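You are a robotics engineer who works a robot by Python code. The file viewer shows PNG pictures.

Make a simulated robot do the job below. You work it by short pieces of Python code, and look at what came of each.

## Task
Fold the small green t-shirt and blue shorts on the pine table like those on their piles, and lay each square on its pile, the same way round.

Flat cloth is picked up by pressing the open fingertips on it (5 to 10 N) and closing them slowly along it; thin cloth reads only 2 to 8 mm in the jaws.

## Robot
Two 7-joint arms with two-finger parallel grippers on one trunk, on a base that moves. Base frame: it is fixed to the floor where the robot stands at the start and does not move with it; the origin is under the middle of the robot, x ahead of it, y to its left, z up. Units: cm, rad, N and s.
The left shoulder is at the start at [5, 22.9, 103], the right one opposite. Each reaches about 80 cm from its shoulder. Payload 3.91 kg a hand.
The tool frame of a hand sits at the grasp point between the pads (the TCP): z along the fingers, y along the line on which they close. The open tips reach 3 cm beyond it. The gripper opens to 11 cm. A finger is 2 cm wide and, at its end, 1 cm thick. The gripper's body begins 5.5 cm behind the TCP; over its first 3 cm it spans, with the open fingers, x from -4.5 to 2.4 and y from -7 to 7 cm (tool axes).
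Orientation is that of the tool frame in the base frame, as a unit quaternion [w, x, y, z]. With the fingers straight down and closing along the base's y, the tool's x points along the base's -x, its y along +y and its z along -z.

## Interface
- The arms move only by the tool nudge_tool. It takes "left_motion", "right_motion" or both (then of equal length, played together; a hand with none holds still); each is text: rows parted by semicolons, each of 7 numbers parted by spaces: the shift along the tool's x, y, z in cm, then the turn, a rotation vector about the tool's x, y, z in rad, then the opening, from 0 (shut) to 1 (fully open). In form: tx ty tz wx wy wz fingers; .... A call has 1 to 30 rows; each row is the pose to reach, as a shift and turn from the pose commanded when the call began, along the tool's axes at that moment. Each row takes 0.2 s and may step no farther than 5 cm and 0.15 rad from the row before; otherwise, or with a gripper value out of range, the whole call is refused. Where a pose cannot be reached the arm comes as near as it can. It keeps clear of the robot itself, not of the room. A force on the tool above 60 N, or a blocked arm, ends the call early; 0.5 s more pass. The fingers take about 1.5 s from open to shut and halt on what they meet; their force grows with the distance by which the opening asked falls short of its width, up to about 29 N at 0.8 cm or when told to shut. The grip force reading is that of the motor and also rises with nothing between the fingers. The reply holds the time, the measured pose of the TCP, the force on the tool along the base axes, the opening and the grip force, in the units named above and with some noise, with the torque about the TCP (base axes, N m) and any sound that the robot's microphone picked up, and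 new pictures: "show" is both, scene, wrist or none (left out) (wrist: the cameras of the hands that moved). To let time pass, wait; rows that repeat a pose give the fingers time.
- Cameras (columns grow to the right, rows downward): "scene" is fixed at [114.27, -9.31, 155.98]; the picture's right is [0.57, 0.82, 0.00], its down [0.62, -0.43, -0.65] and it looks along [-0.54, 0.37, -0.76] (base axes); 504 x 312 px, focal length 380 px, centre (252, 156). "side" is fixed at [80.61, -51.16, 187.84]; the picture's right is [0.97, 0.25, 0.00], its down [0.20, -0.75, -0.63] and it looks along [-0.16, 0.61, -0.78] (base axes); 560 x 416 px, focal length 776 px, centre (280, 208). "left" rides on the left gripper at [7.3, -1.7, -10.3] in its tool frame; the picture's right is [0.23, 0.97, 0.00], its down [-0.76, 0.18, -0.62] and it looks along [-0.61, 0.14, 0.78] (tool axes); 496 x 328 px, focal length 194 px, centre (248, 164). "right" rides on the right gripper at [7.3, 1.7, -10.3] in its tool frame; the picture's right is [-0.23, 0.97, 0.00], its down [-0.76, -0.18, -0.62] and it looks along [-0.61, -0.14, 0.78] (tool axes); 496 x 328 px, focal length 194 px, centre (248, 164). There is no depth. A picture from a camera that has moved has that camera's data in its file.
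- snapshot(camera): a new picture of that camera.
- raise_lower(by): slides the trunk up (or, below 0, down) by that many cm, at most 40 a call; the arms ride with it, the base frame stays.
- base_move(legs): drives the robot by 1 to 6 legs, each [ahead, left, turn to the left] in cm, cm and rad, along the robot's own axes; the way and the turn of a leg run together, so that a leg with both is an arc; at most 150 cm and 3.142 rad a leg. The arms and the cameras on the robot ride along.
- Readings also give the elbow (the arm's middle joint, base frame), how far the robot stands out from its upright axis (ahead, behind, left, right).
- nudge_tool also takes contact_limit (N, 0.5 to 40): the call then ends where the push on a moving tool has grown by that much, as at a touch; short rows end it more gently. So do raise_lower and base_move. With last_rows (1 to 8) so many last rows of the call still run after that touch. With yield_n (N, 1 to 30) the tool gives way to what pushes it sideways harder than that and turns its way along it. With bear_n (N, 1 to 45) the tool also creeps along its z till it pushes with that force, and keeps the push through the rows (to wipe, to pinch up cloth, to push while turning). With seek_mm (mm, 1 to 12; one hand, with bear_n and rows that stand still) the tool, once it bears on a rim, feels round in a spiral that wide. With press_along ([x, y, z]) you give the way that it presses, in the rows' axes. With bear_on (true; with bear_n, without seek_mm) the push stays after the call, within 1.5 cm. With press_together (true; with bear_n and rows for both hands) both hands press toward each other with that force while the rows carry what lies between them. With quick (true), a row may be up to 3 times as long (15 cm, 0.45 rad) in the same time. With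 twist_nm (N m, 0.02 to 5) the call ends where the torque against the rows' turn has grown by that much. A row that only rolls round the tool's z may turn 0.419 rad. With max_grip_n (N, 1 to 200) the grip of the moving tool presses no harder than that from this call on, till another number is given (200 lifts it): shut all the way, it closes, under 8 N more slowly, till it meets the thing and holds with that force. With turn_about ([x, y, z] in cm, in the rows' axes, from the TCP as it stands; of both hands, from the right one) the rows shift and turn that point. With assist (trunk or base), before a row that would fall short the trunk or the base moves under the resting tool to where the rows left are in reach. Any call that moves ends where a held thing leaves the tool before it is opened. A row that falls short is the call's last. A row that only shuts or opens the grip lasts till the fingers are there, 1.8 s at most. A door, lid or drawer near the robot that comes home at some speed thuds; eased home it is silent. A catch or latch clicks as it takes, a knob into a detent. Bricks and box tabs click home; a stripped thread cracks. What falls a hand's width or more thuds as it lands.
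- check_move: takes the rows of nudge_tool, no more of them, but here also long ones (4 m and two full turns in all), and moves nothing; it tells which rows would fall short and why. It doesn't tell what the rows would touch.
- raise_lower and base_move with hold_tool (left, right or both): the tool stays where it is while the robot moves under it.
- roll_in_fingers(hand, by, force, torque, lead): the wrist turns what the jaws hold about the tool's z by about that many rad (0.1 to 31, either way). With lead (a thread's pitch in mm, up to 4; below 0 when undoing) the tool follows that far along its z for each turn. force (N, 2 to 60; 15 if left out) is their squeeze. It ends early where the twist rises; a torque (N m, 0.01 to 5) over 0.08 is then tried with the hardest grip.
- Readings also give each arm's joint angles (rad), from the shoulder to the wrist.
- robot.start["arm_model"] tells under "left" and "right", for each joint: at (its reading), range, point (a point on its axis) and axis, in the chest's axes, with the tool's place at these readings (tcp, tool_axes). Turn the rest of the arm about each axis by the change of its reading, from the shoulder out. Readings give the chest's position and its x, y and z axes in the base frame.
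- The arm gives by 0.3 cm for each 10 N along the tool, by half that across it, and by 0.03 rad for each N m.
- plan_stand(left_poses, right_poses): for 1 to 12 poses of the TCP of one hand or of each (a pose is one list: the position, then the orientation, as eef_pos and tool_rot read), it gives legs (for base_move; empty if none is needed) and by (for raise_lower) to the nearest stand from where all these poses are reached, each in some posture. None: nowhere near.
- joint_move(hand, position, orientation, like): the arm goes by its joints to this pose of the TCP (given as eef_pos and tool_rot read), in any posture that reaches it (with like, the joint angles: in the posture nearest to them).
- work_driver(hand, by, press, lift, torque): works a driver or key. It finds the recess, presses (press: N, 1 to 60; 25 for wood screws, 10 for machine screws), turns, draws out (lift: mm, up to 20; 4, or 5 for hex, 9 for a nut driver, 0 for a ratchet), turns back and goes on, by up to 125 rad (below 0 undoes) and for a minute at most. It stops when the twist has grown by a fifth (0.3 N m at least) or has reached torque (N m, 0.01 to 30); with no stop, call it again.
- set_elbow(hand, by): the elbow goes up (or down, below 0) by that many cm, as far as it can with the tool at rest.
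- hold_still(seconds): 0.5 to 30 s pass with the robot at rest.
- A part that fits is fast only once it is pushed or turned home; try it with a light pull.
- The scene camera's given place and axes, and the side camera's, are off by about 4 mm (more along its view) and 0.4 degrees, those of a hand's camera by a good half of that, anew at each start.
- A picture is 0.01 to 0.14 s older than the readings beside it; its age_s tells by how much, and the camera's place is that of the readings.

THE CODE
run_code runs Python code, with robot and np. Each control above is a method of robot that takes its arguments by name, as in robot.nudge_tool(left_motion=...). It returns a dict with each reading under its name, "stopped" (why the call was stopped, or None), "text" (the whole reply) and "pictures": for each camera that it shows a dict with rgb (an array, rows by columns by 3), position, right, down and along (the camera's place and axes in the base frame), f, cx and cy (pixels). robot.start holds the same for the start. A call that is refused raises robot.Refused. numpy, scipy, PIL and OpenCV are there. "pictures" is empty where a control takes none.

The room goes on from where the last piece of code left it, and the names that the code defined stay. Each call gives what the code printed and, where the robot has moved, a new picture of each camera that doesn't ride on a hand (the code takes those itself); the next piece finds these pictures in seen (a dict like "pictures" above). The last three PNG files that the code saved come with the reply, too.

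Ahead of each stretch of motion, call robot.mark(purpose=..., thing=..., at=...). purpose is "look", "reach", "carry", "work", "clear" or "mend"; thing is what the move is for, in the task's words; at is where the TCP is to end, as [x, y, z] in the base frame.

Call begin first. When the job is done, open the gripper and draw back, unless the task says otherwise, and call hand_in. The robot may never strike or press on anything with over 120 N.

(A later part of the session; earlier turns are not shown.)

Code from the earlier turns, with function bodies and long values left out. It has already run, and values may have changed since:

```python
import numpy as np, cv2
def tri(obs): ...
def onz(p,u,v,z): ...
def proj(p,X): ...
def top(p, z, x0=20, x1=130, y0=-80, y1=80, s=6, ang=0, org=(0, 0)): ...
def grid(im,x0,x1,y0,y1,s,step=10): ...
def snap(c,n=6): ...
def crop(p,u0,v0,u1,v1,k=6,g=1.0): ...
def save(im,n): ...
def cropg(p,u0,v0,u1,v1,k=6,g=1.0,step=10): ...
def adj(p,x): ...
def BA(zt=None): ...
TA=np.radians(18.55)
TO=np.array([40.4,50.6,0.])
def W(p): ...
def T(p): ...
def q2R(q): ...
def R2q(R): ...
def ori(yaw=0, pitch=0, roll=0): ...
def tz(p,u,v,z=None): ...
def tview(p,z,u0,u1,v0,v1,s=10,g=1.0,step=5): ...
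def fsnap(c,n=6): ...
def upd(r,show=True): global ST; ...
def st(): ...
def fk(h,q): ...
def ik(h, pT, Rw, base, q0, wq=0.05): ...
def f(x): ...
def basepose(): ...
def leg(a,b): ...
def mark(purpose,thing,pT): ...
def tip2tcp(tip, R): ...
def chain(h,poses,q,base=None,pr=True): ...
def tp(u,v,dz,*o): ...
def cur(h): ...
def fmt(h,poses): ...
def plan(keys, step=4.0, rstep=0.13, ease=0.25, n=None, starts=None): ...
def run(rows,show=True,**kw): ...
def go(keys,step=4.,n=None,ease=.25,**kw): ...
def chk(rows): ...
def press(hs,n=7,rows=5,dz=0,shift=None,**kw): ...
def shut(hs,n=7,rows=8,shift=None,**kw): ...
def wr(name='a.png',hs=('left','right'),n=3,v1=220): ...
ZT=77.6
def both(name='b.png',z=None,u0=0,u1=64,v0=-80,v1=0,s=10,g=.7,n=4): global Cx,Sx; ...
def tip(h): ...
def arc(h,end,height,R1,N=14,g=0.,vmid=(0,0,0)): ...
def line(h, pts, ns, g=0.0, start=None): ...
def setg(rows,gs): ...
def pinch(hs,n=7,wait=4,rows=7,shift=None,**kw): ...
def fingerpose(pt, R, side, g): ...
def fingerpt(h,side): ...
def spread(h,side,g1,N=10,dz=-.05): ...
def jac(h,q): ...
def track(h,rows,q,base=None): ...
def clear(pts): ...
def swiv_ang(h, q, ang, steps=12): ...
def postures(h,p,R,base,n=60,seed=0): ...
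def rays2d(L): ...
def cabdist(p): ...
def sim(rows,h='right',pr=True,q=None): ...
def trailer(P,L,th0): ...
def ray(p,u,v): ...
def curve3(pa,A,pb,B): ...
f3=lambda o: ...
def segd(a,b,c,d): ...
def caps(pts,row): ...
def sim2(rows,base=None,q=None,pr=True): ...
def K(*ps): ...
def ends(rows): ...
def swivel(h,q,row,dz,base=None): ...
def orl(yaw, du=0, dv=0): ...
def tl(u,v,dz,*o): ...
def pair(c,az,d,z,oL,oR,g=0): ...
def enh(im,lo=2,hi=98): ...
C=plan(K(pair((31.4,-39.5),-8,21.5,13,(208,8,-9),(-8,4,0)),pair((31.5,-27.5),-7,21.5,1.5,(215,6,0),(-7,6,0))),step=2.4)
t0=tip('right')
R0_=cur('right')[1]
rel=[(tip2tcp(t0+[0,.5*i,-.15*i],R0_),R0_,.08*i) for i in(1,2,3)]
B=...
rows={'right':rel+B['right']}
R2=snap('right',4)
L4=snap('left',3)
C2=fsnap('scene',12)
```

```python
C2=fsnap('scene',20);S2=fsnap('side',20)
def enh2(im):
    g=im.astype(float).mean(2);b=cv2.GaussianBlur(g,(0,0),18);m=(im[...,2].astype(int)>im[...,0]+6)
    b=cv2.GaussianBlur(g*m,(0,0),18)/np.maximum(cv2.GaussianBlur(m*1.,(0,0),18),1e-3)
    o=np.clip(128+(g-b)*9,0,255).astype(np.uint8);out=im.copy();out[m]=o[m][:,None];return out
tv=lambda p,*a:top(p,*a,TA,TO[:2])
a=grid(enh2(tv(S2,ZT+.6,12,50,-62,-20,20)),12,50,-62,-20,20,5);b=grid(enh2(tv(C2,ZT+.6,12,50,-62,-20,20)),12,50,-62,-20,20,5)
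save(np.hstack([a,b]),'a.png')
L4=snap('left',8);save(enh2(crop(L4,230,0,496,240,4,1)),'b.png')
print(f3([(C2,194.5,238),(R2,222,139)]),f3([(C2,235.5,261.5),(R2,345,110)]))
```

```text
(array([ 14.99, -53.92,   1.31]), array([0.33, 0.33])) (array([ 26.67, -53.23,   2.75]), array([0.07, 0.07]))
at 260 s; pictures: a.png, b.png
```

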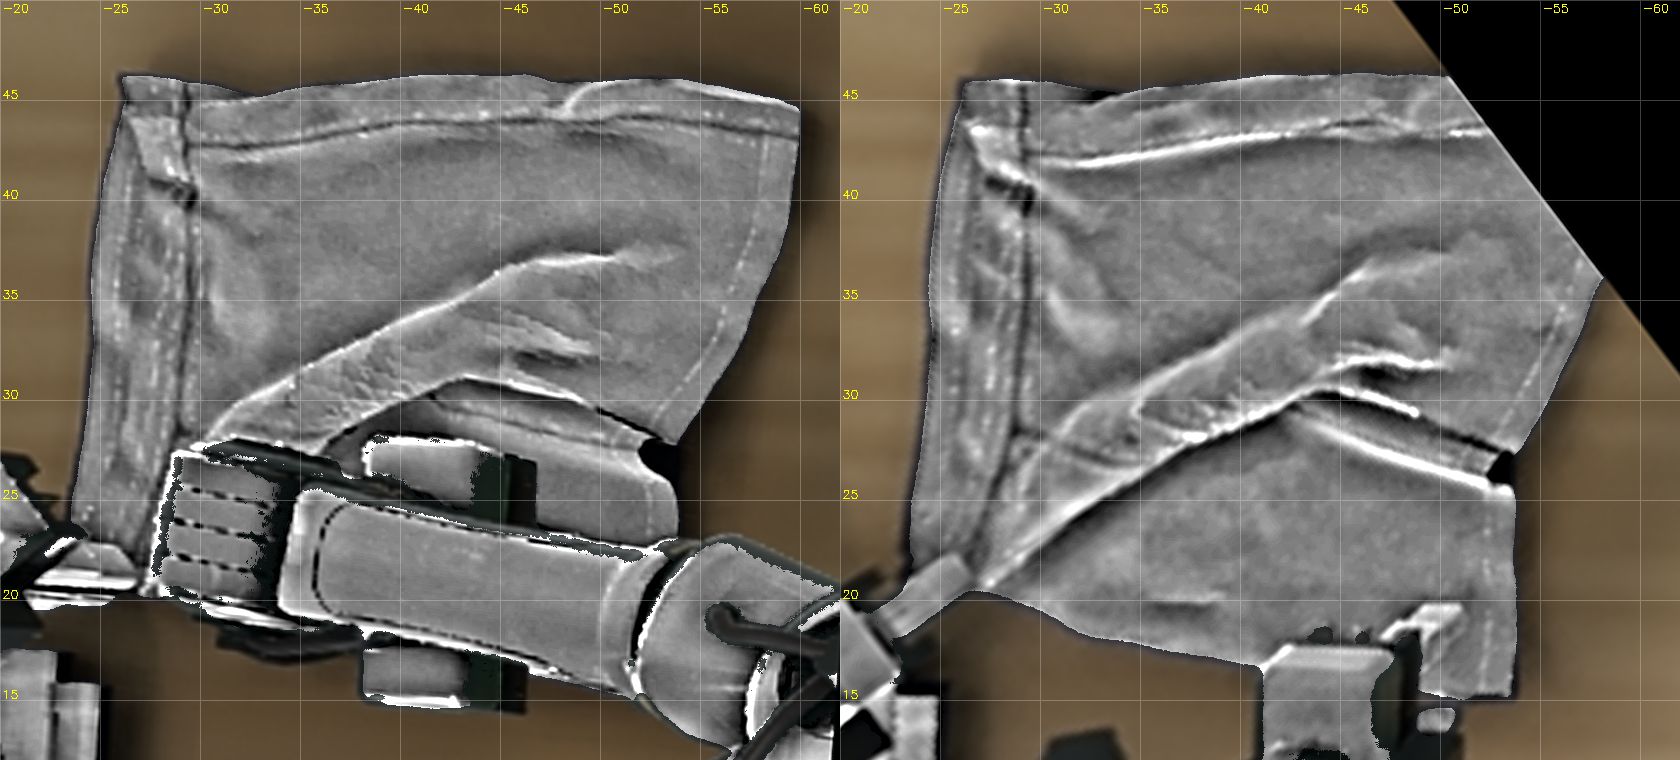

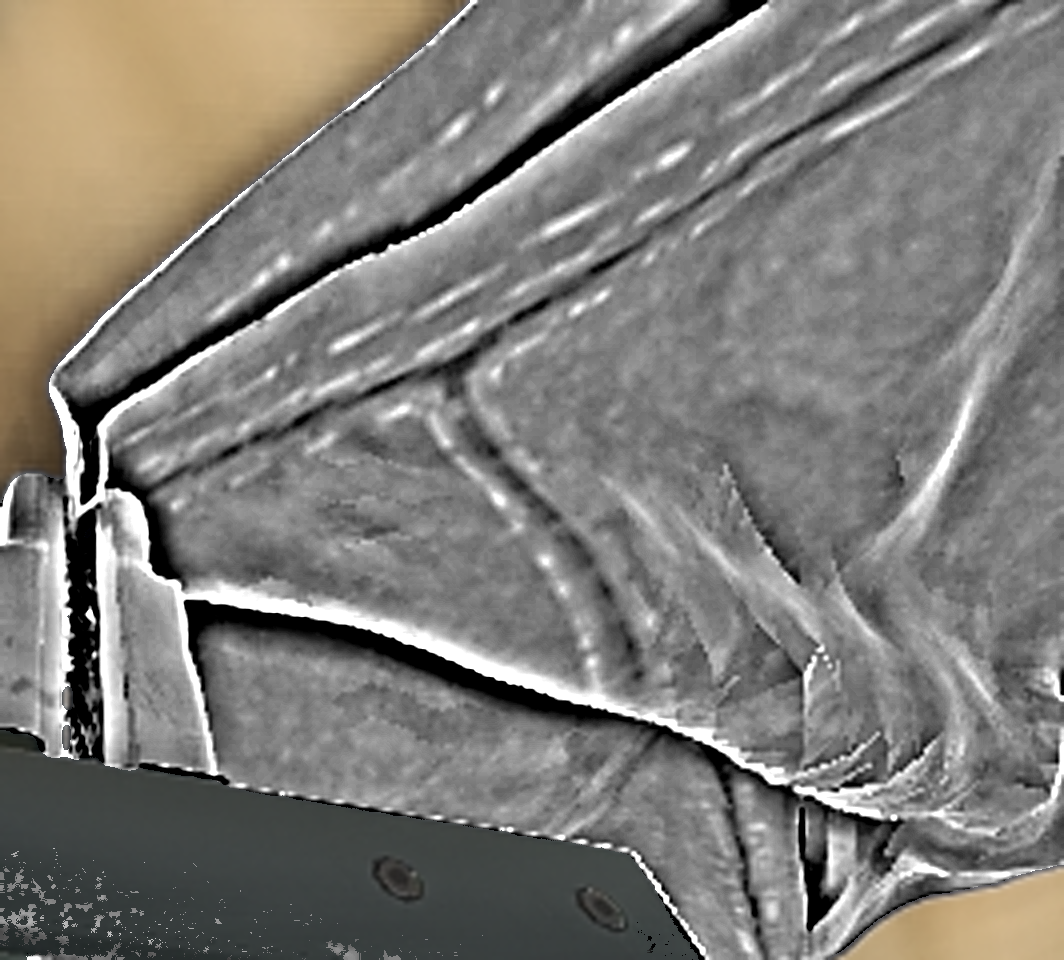

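```python
tL=tip('left');RL=cur('left')[1]
keys={'left':[(tip2tcp(tL+[0,0,3.5],RL),RL,.28),(*tl(31,-27,10,155,3,0),.34),(*tl(42.3,-29.2,6,95,0,0),.36)],
      'right':[(*tl(20,-52,7,-92,0,0),.33),(*tl(31,-55,9,-92,0,0),.35),(*tl(43.2,-57.3,6,-92,0,0),.36)]}
pre={'left':[(*cur('left'),.12),(tip2tcp(tL+[0,0,.3],RL),RL,.24)],'right':[(*cur('right'),.32)]*2}
B=plan(keys,starts=ends(pre));rows={h:pre[h]+B[h] for h in B};sim2(rows)
mark('reach','blue shorts',rows['left'][-1][0])
r=run(rows)
R2=snap('right',5);L4=snap('left',5)
both('a.png',ZT+.5,0,60,-75,-15,13,.55)
save(np.vstack([cropg(R2,80,0,400,170,4,.6,20),cropg(L4,80,0,400,170,4,.6,20)]),'b.png')
```

```text
l err 0.0 min [ 1.48  0.07 -2.2   0.92 -2.01  1.02 -0.65] max [ 1.8   0.4  -1.98  2.09 -1.38  1.19  2.41] end [ 1.48  0.07 -1.98  0.92 -1.38  1.19 -0.65] elb [ 22. -10. 116.] 
r err 0.0 min [ 1.29  0.58 -1.8   1.12 -2.    1.3  -0.97] max [ 1.4   0.93 -1.67  2.22 -1.64  1.36 -0.17] end [ 1.36  0.58 -1.67  1.12 -1.64  1.3  -0.97] elb [ 18. -71. 114.] cab 16
  arm gap 8.6 row 19 / 22
left tcp [ 42.28 -29.16  86.49] F [-0.1, 0.0, 0.5] w 3.76 g 0.1 elb [ 21.8 -10.1 116. ] q [ 1.47  0.06 -1.96  0.89 -1.4   1.21 -0.66]
right tcp [ 43.16 -57.18  86.66] F [-0.1, 0.4, -0.8] w 3.8 g 0.0 elb [ 17.7 -71.  113.9] q [ 1.35  0.57 -1.67  1.11 -1.65  1.3  -0.97]
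base [-13.8 -33. ] 0.1 chest z 119.96 out [63.0, 30.0, 30.0, 44.0] t 269.4
 err left [-0.02  0.04 -0.11] 0.013 rows 22
 err right [-0.04  0.12  0.06] 0.004 rows 22
["left joints allow a turn about the tool's z of: [2.269, -3.665]", "right joints allow a turn about the tool's z of: [4.014, -1.92]", 'stops so far: 1']
at 269 s; pictures: scene, side, a.png, b.png
```

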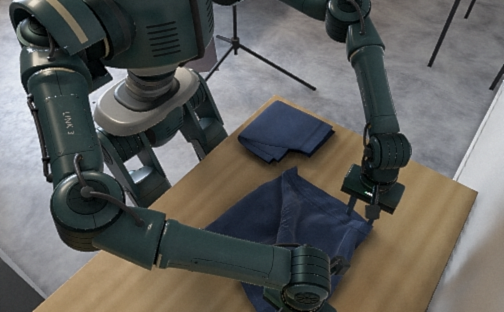

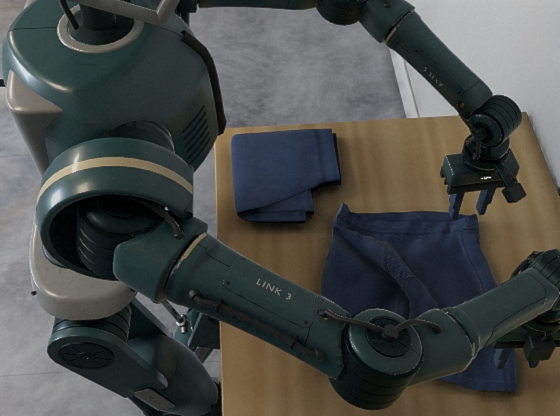

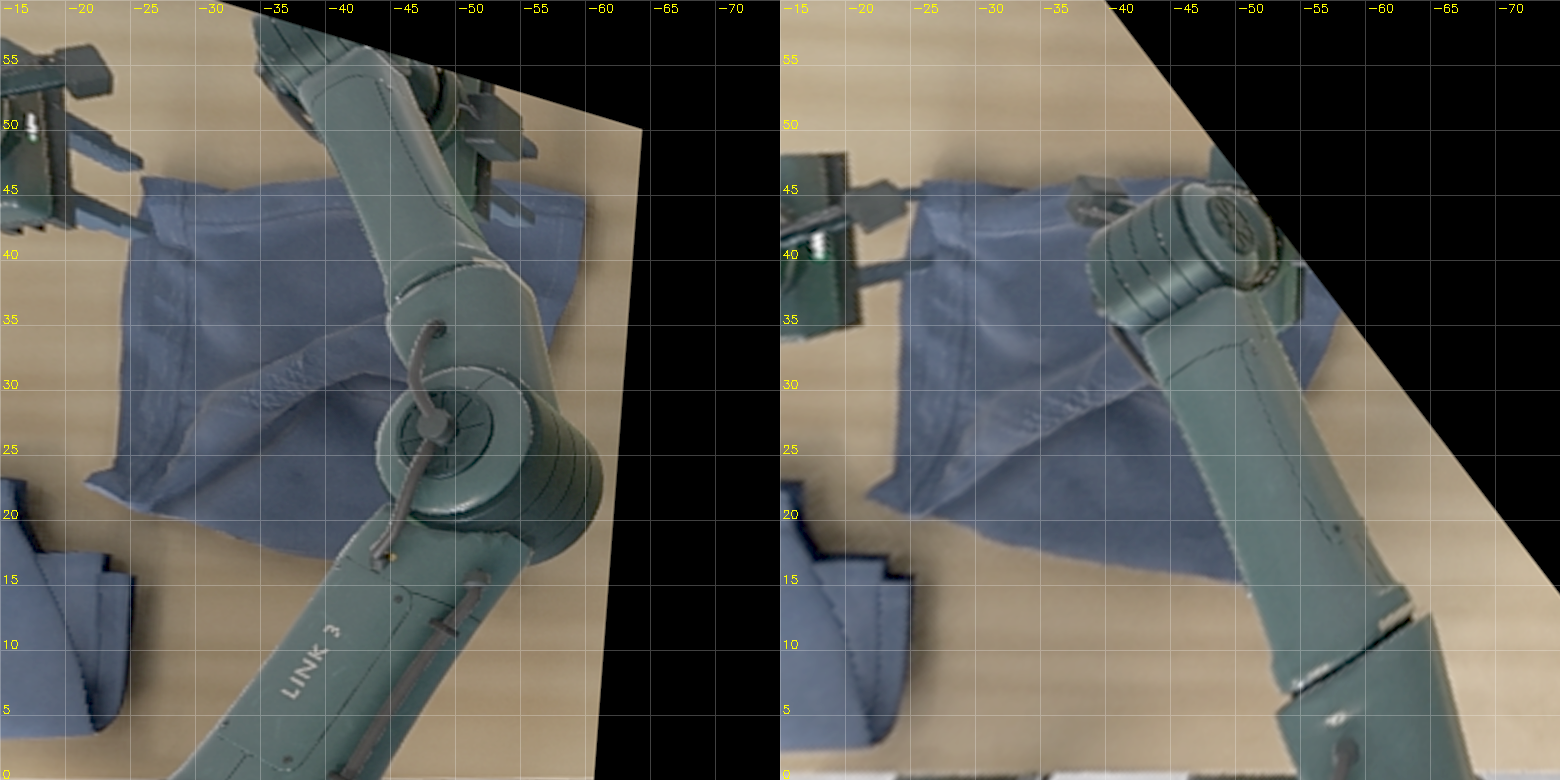

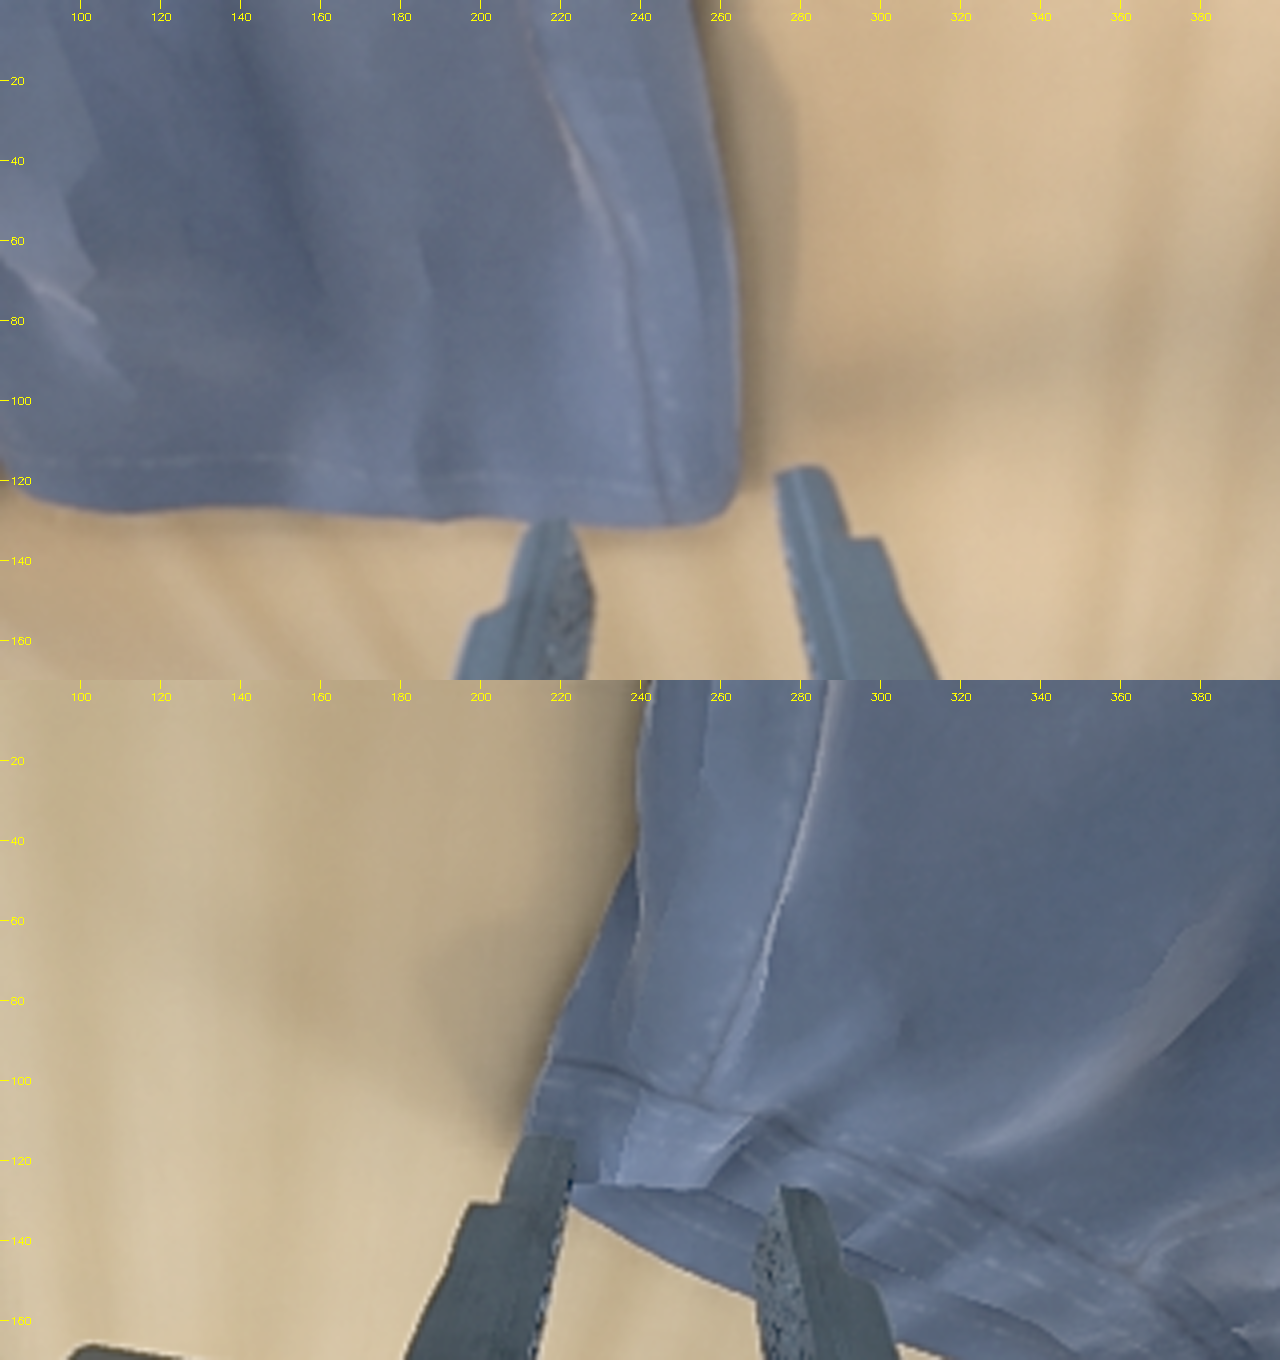

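```python
px=lambda p,u,v,z=.6:(p,*np.ravel(proj(p,W([u,v,ZT+z]))))
print('seam@band',f3([(L4,254,104),px(S2,42.75,-29.4),px(C2,42.2,-29.3)]))
print('fold@band',f3([(L4,218,94),px(S2,46.1,-29.2),px(C2,46.0,-29.2)]))
print('dent',f3([(L4,270,109),px(S2,40.8,-29.3),px(C2,40.6,-29.2)]))
print('waist edge',f3([(L4,233,126),px(S2,44.3,-26.3),px(C2,43.8,-26.2)]))
print('seam@hem',f3([(R2,247,131),px(S2,43.05,-59.9)]))
print('seam@stitch',f3([(R2,246,123),px(S2,43.3,-58.3)]))
print('corner@hem',f3([(R2,262,127),px(S2,44.6,-59.9)]))
save(cropg(S2,470,350,530,400,16,.5),'a.png')
save(np.hstack([tview(L4,ZT+1.2,36,50,-37,-22,45,.7,1),tview(R2,ZT+1.2,36,50,-64,-49,45,.7,1)]),'b.png')
```

```text
seam@band (array([ 42.19, -30.2 ,   2.02]), array([0.34, 0.22, 0.17]))
fold@band (array([ 45.7 , -29.62,   1.25]), array([0.49, 0.17, 0.33]))
dent (array([ 40.5 , -29.95,   1.68]), array([0.24, 0.12, 0.25]))
waist edge (array([ 43.59, -27.64,   2.59]), array([0.44, 0.14, 0.4 ]))
seam@hem (array([ 42.73, -59.89,   0.82]), array([0.27, 0.27]))
seam@stitch (array([ 42.87, -58.62,   1.43]), array([0.17, 0.17]))
corner@hem (array([ 44.34, -59.88,   0.71]), array([0.23, 0.23]))
at 269 s; pictures: a.png, b.png
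```

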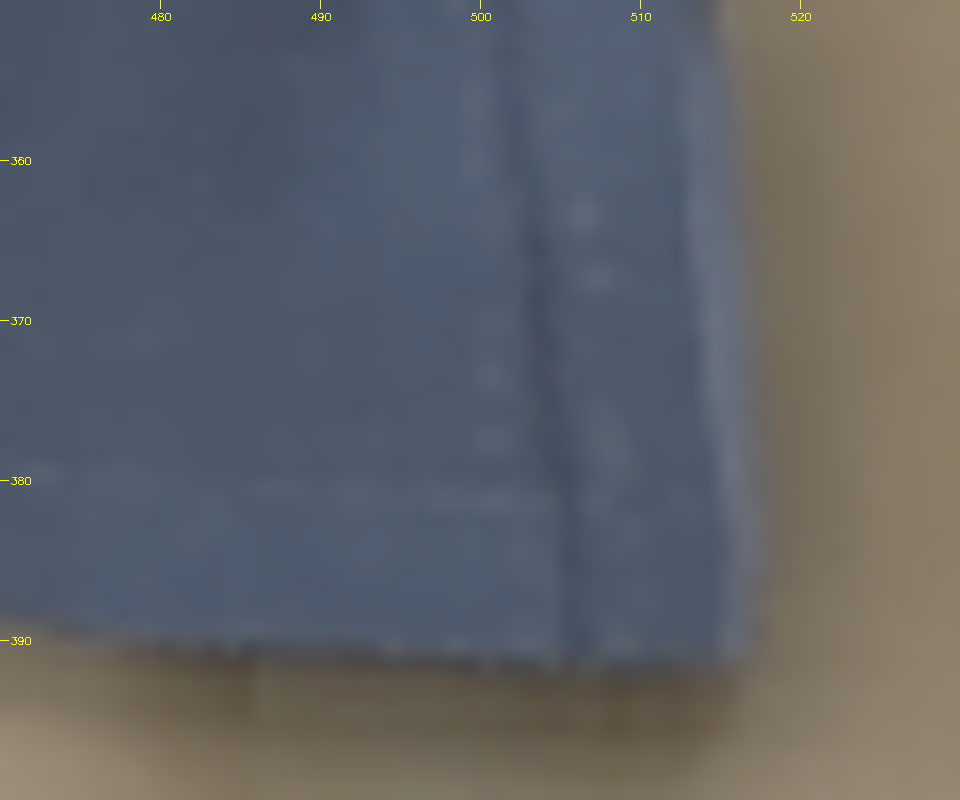

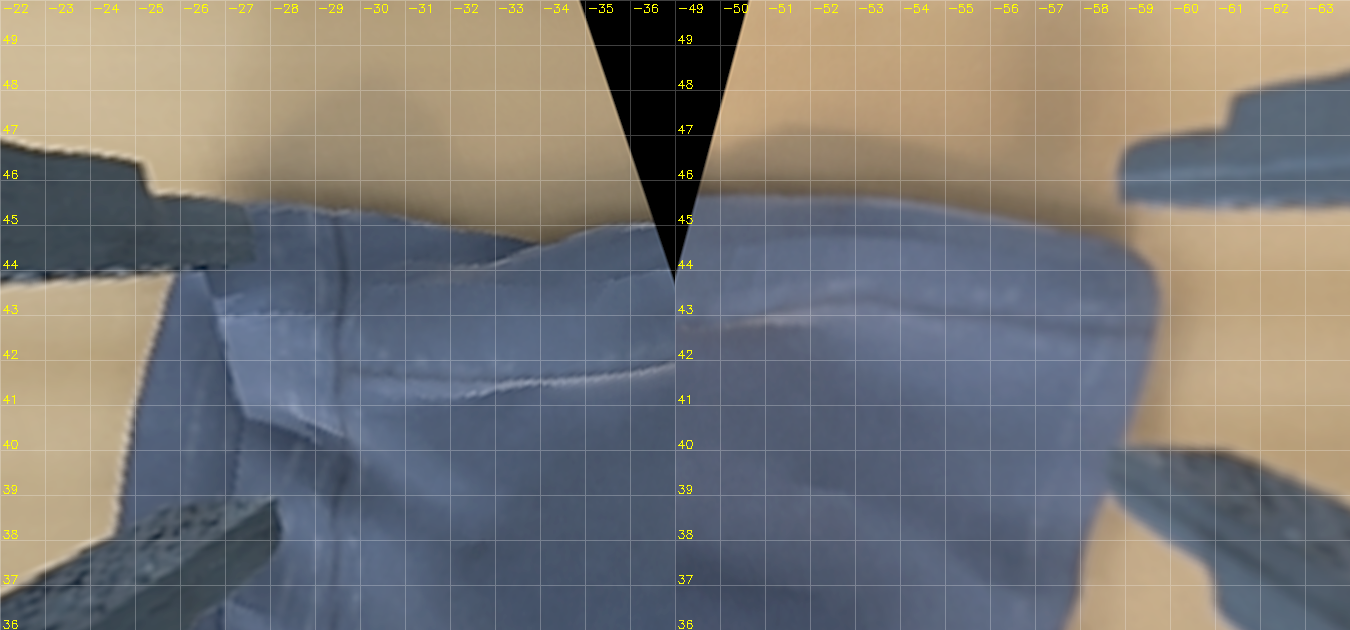

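```python
rows=plan({'left':[(*tl(42.05,-29.2,3.5,93,0,0),.43),(*tl(42.05,-29.2,.8,93,0,0),.43)],
           'right':[(*tl(42.7,-56.8,3.5,-97,0,0),.52),(*tl(42.7,-56.8,.6,-97,0,0),.52)]},step=1.6)
mark('reach','blue shorts',rows['left'][-1][0])
r=run(rows)
R2=snap('right',4);L4=snap('left',4)
save(np.vstack([cropg(R2,130,20,370,180,5,.6,20),cropg(L4,130,20,370,180,5,.6,20)]),'b.png')
```

```text
left tcp [ 42.11 -29.17  81.42] F [0.2, 0.2, 0.7] w 4.69 g 0.0 elb [ 21.2 -11.3 112.8] q [ 1.36  0.02 -1.97  0.79 -1.44  1.13 -0.74]
right tcp [ 42.75 -56.8   81.18] F [0.0, 0.4, -0.6] w 5.74 g 0.1 elb [ 17.7 -69.5 111.1] q [ 1.26  0.52 -1.68  1.02 -1.68  1.2  -0.91]
base [-13.8 -33. ] 0.1 chest z 119.97 out [63.0, 30.0, 30.0, 43.0] t 270.7
 err left [0.06 0.03 0.02] 0.006 rows 5
 err right [ 0.05 -0.   -0.02] 0.002 rows 5
["left joints allow a turn about the tool's z of: [2.269, -3.84]", "right joints allow a turn about the tool's z of: [3.84, -2.094]", 'stops so far: 1']
at 271 s; pictures: scene, side, b.png
```

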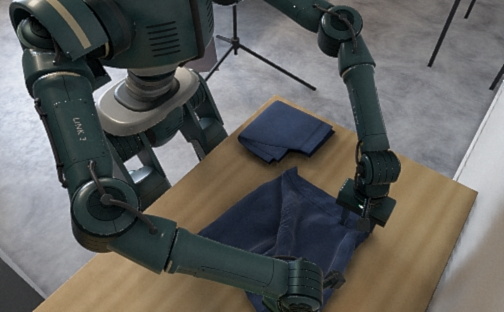

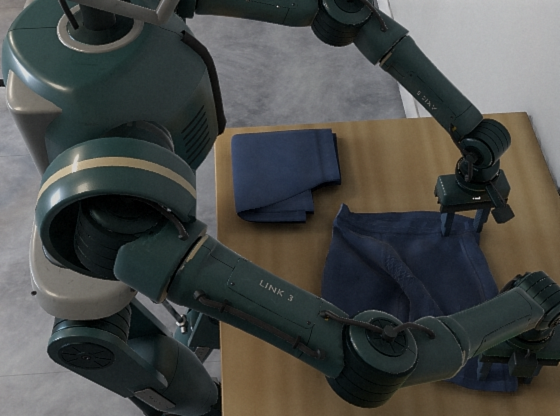

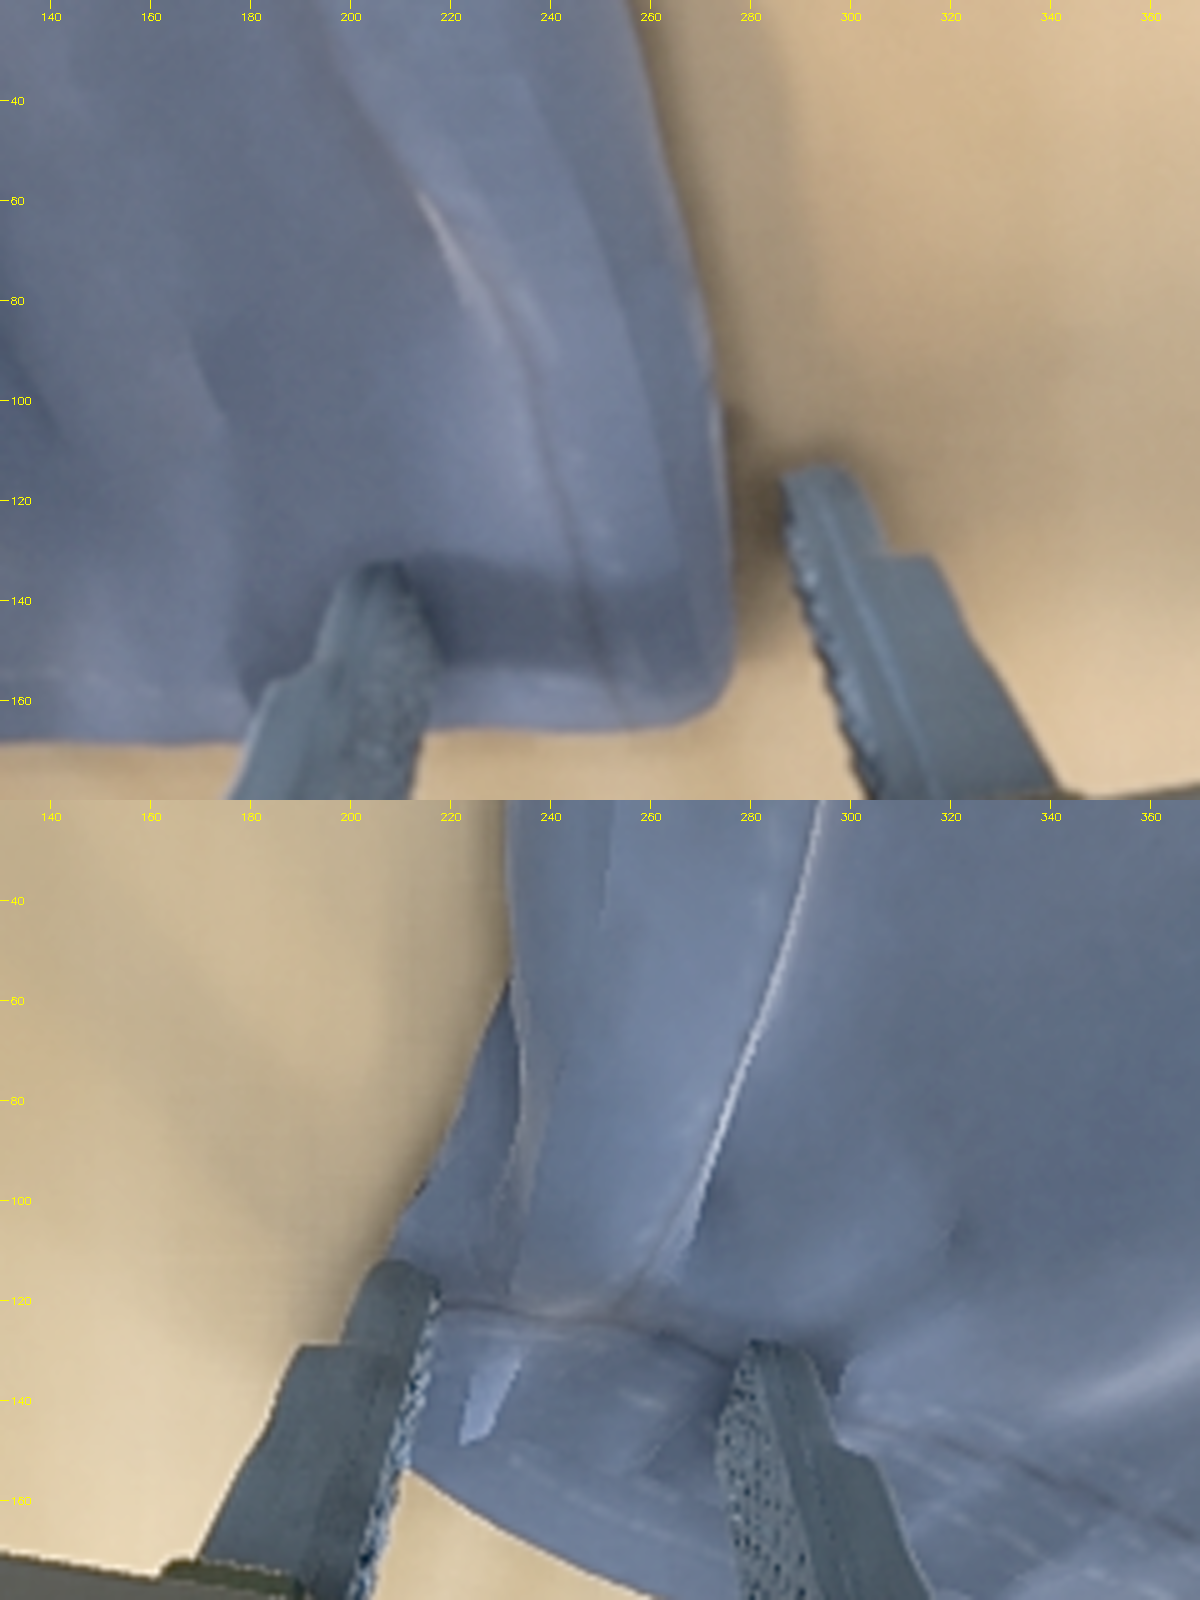

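```python
mark('work','blue shorts',cur('left')[0])
r=shut(['left','right'],n=0,rows=6,shift={'left':(0,0,-.2),'right':(0,0,-.1)})
R2=snap('right',4);L4=snap('left',4)
save(np.vstack([cropg(R2,130,20,370,180,5,.6,20),cropg(L4,130,20,370,180,5,.6,20)]),'b.png')
```

```text
left tcp [ 42.12 -29.21  81.28] F [0.4, 0.0, 2.3] w 0.2 g 29.0 elb [ 21.2 -11.4 112.7] q [ 1.36  0.02 -1.98  0.79 -1.44  1.13 -0.74]
right tcp [ 42.78 -56.84  81.13] F [-0.3, 0.3, -0.4] w 0.26 g 12.5 elb [ 17.7 -69.5 111.1] q [ 1.25  0.52 -1.68  1.02 -1.68  1.2  -0.91]
base [-13.8 -33. ] 0.1 chest z 119.96 out [63.0, 30.0, 30.0, 43.0] t 282.8
 err left [ 0.01 -0.03  0.06] 0.003 rows 7
 err right [ 0.03 -0.04  0.05] 0.002 rows 7
["left joints allow a turn about the tool's z of: [2.269, -3.84]", "right joints allow a turn about the tool's z of: [3.84, -2.094]", 'stops so far: 1']
at 283 s; pictures: scene, side, b.png
```

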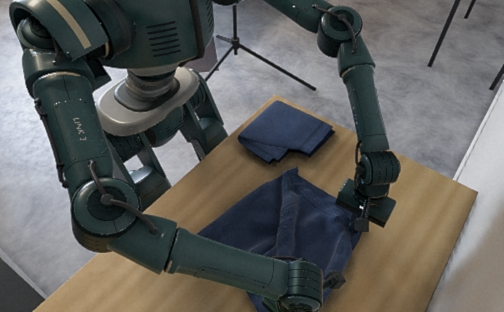

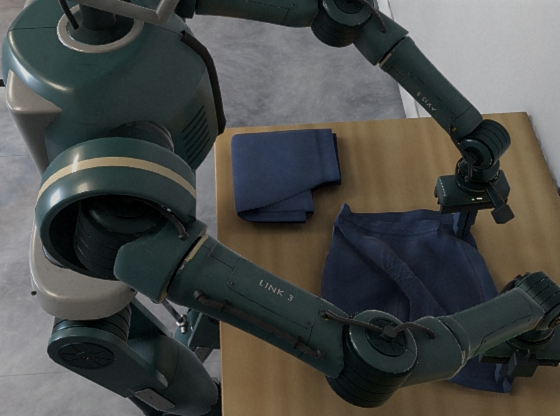

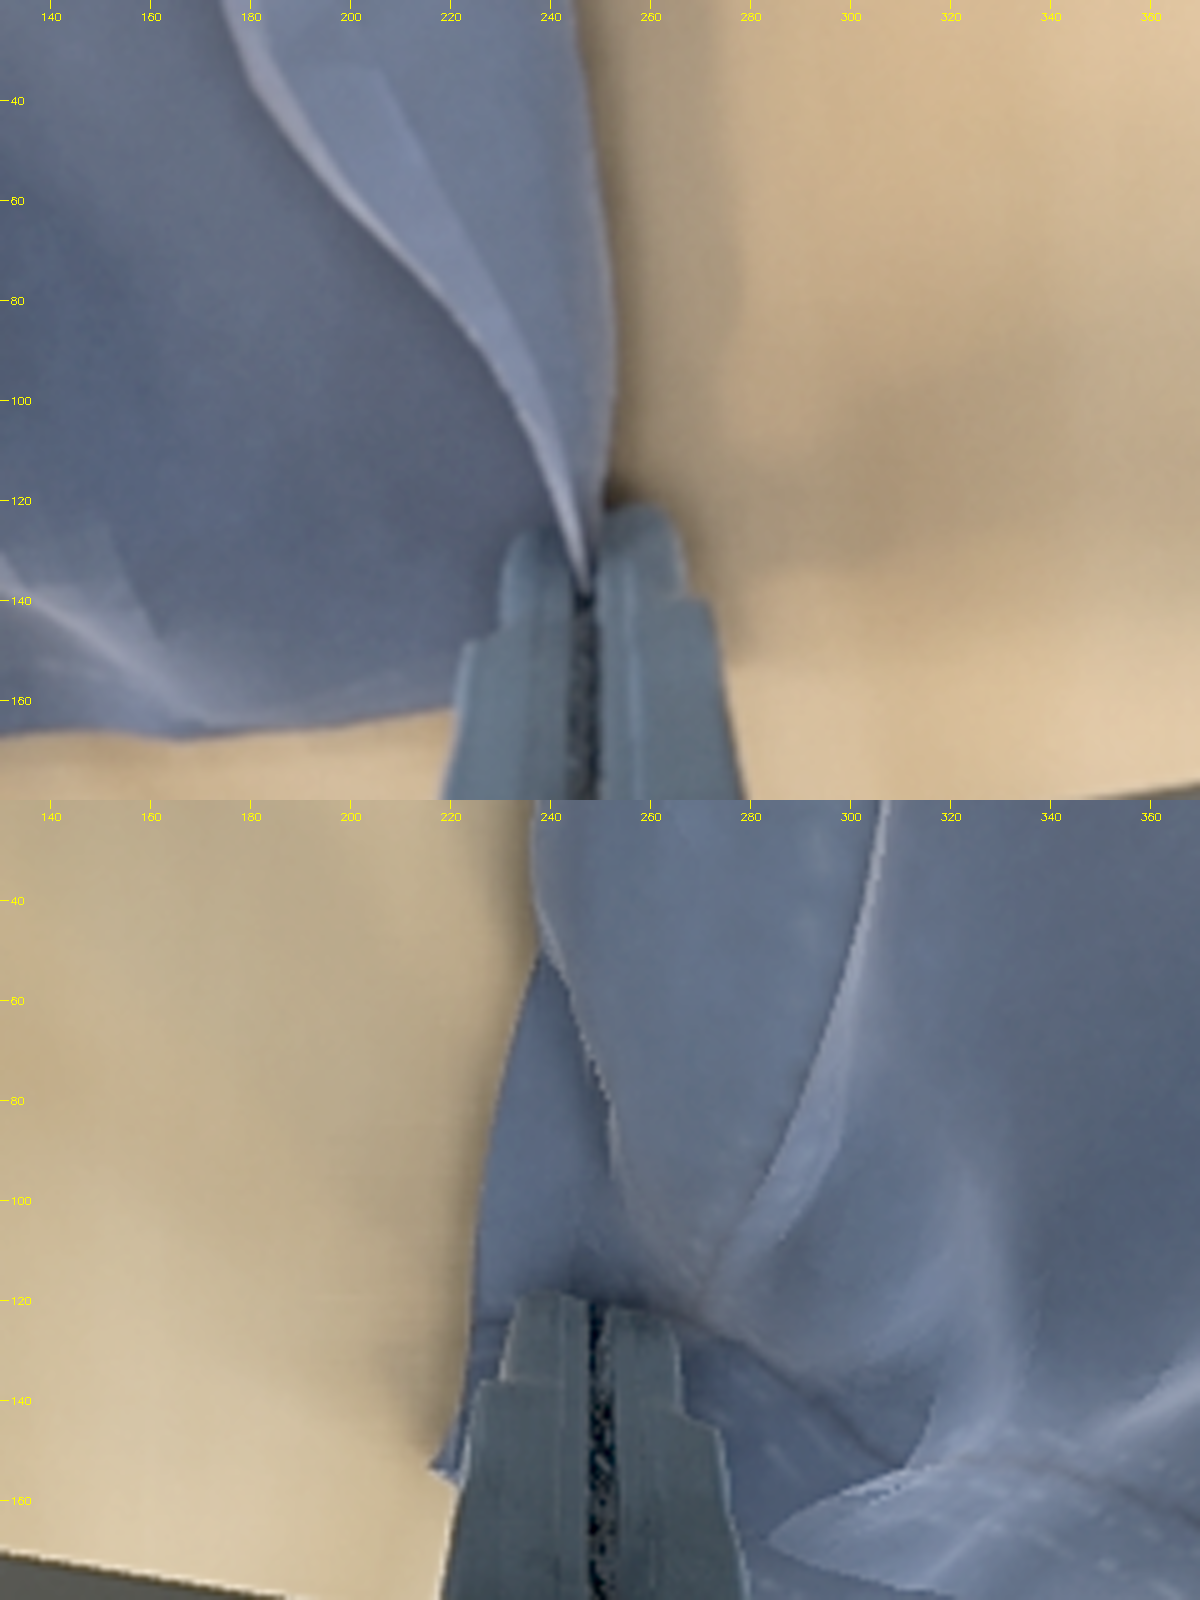

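```python
S3=fsnap('side',14);C3=fsnap('scene',14)
a=grid(enh2(tv(S3,ZT+1.5,32,50,-44,-22,36)),32,50,-44,-22,36,2);b=grid(enh2(tv(C3,ZT+1.5,32,50,-44,-22,36)),32,50,-44,-22,36,2)
save(np.hstack([a,b]),'a.png')
save(tview(L4,ZT+1.5,32,50,-44,-22,36,.7,2),'b.png')
save(np.hstack([cropg(S3,430,195,500,275,10,.45),cropg(C3,325,195,385,275,10,.45)]),'c.png')
```

```text
at 283 s; pictures: a.png, b.png, c.png
```

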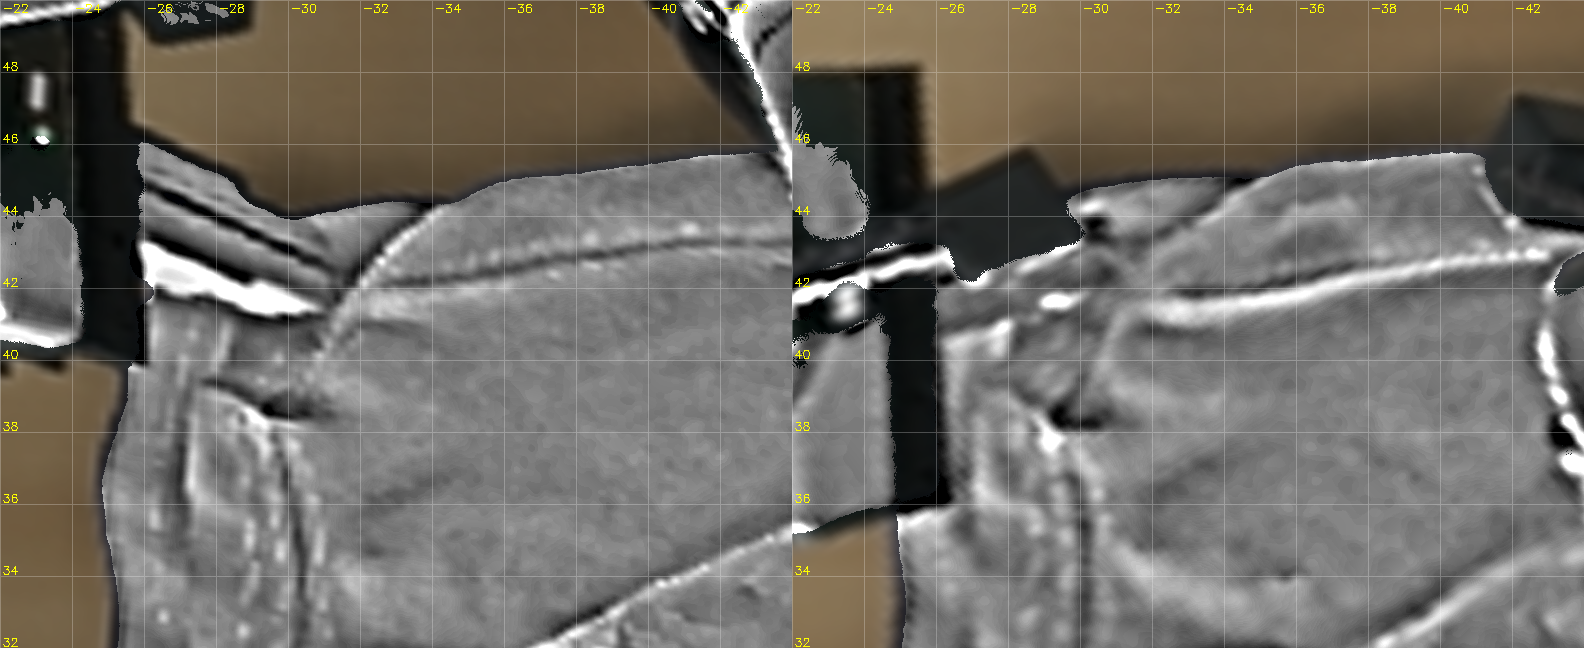

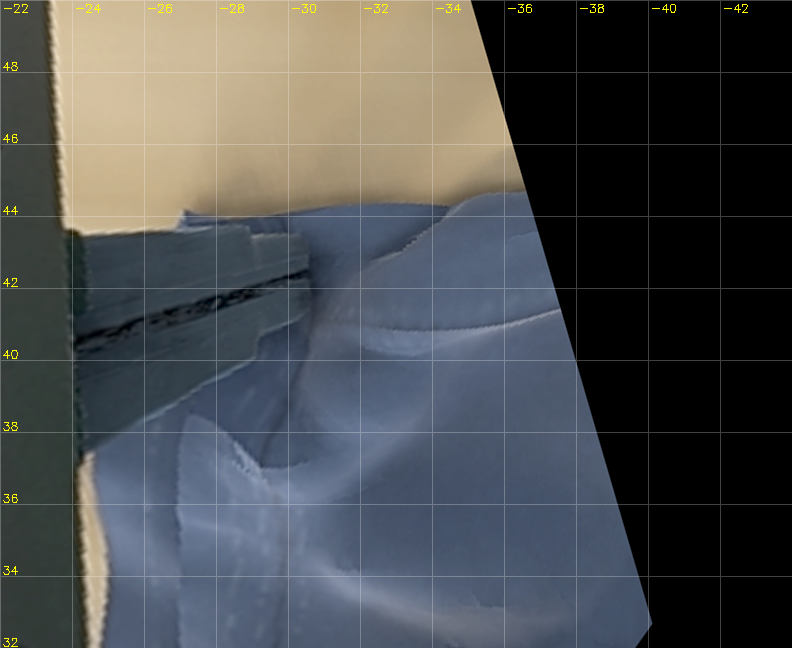

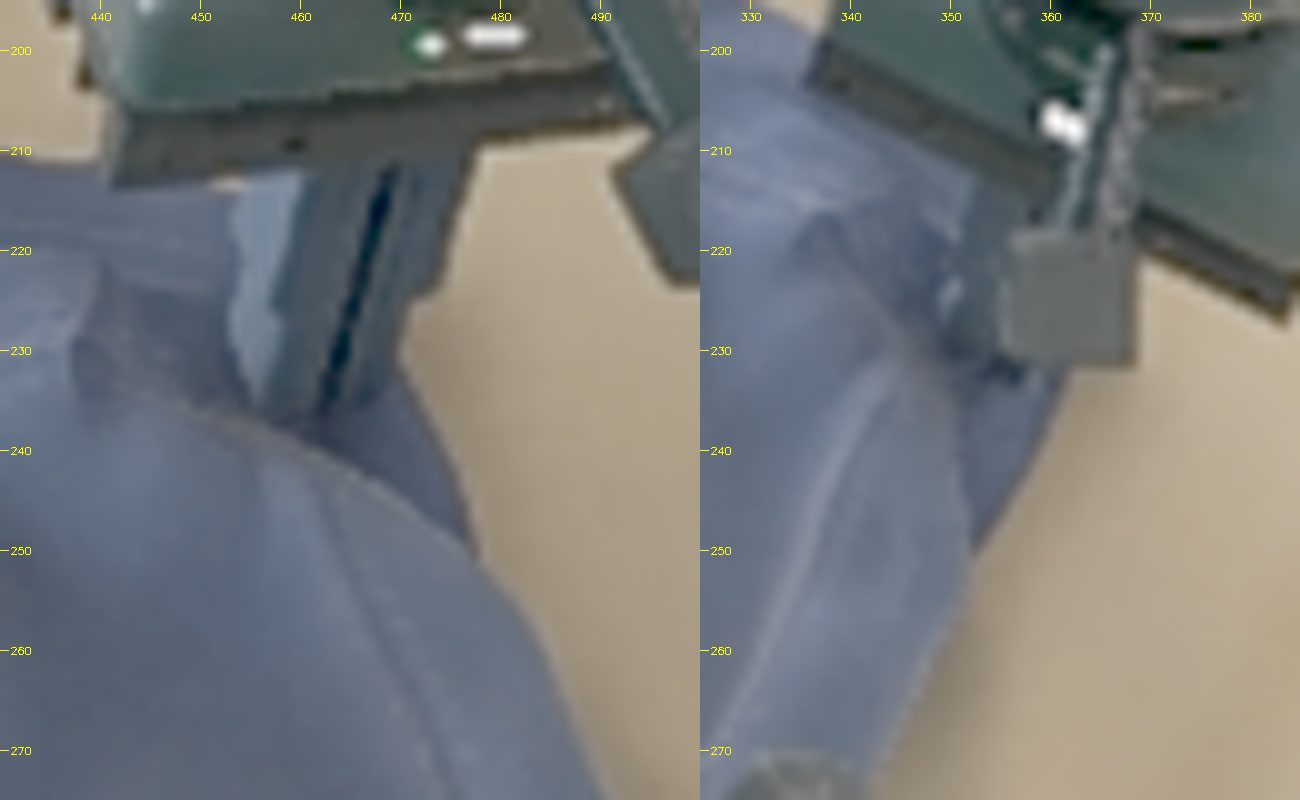

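```python
tL=tip('left');RL=cur('left')[1]
rows=line('left',[(tL+[0,0,.8],RL),((41.7,-30.2,ZT+3.8),orl(95))],[1,3],g=0);rows=setg(rows,[.08,.25,.45,.62])
mark('mend','blue shorts',rows[-1][0])
r=run({'left':rows})
L4=snap('left',4);S3=fsnap('side',10);C3=fsnap('scene',10)
a=grid(enh2(tv(S3,ZT+1.5,32,50,-44,-22,30)),32,50,-44,-22,30,2);b=grid(enh2(tv(C3,ZT+1.5,32,50,-44,-22,30)),32,50,-44,-22,30,2)
save(np.hstack([a,b]),'a.png')
save(tview(L4,ZT+1.5,32,50,-44,-22,36,.7,2),'b.png')
save(cropg(L4,130,0,370,180,5,.6,20),'c.png')
```

```text
left tcp [ 41.65 -30.21  84.32] F [0.0, -0.1, 0.3] w 6.77 g 0.9 elb [ 21.6 -11.  114.7] q [ 1.42  0.03 -1.96  0.88 -1.43  1.18 -0.65]
right tcp [ 42.77 -56.84  81.11] F [-0.4, 0.3, -0.3] w 0.26 g 12.6 elb [ 17.7 -69.5 111.1] q [ 1.25  0.52 -1.68  1.02 -1.68  1.2  -0.91]
base [-13.8 -33. ] 0.1 chest z 119.96 out [63.0, 30.0, 30.0, 43.0] t 284.1
 err left [-0.05 -0.01 -0.08] 0.003 rows 4
["left joints allow a turn about the tool's z of: [2.269, -3.665]", 'stops so far: 1']
at 284 s; pictures: scene, side, a.png, b.png, c.png
```

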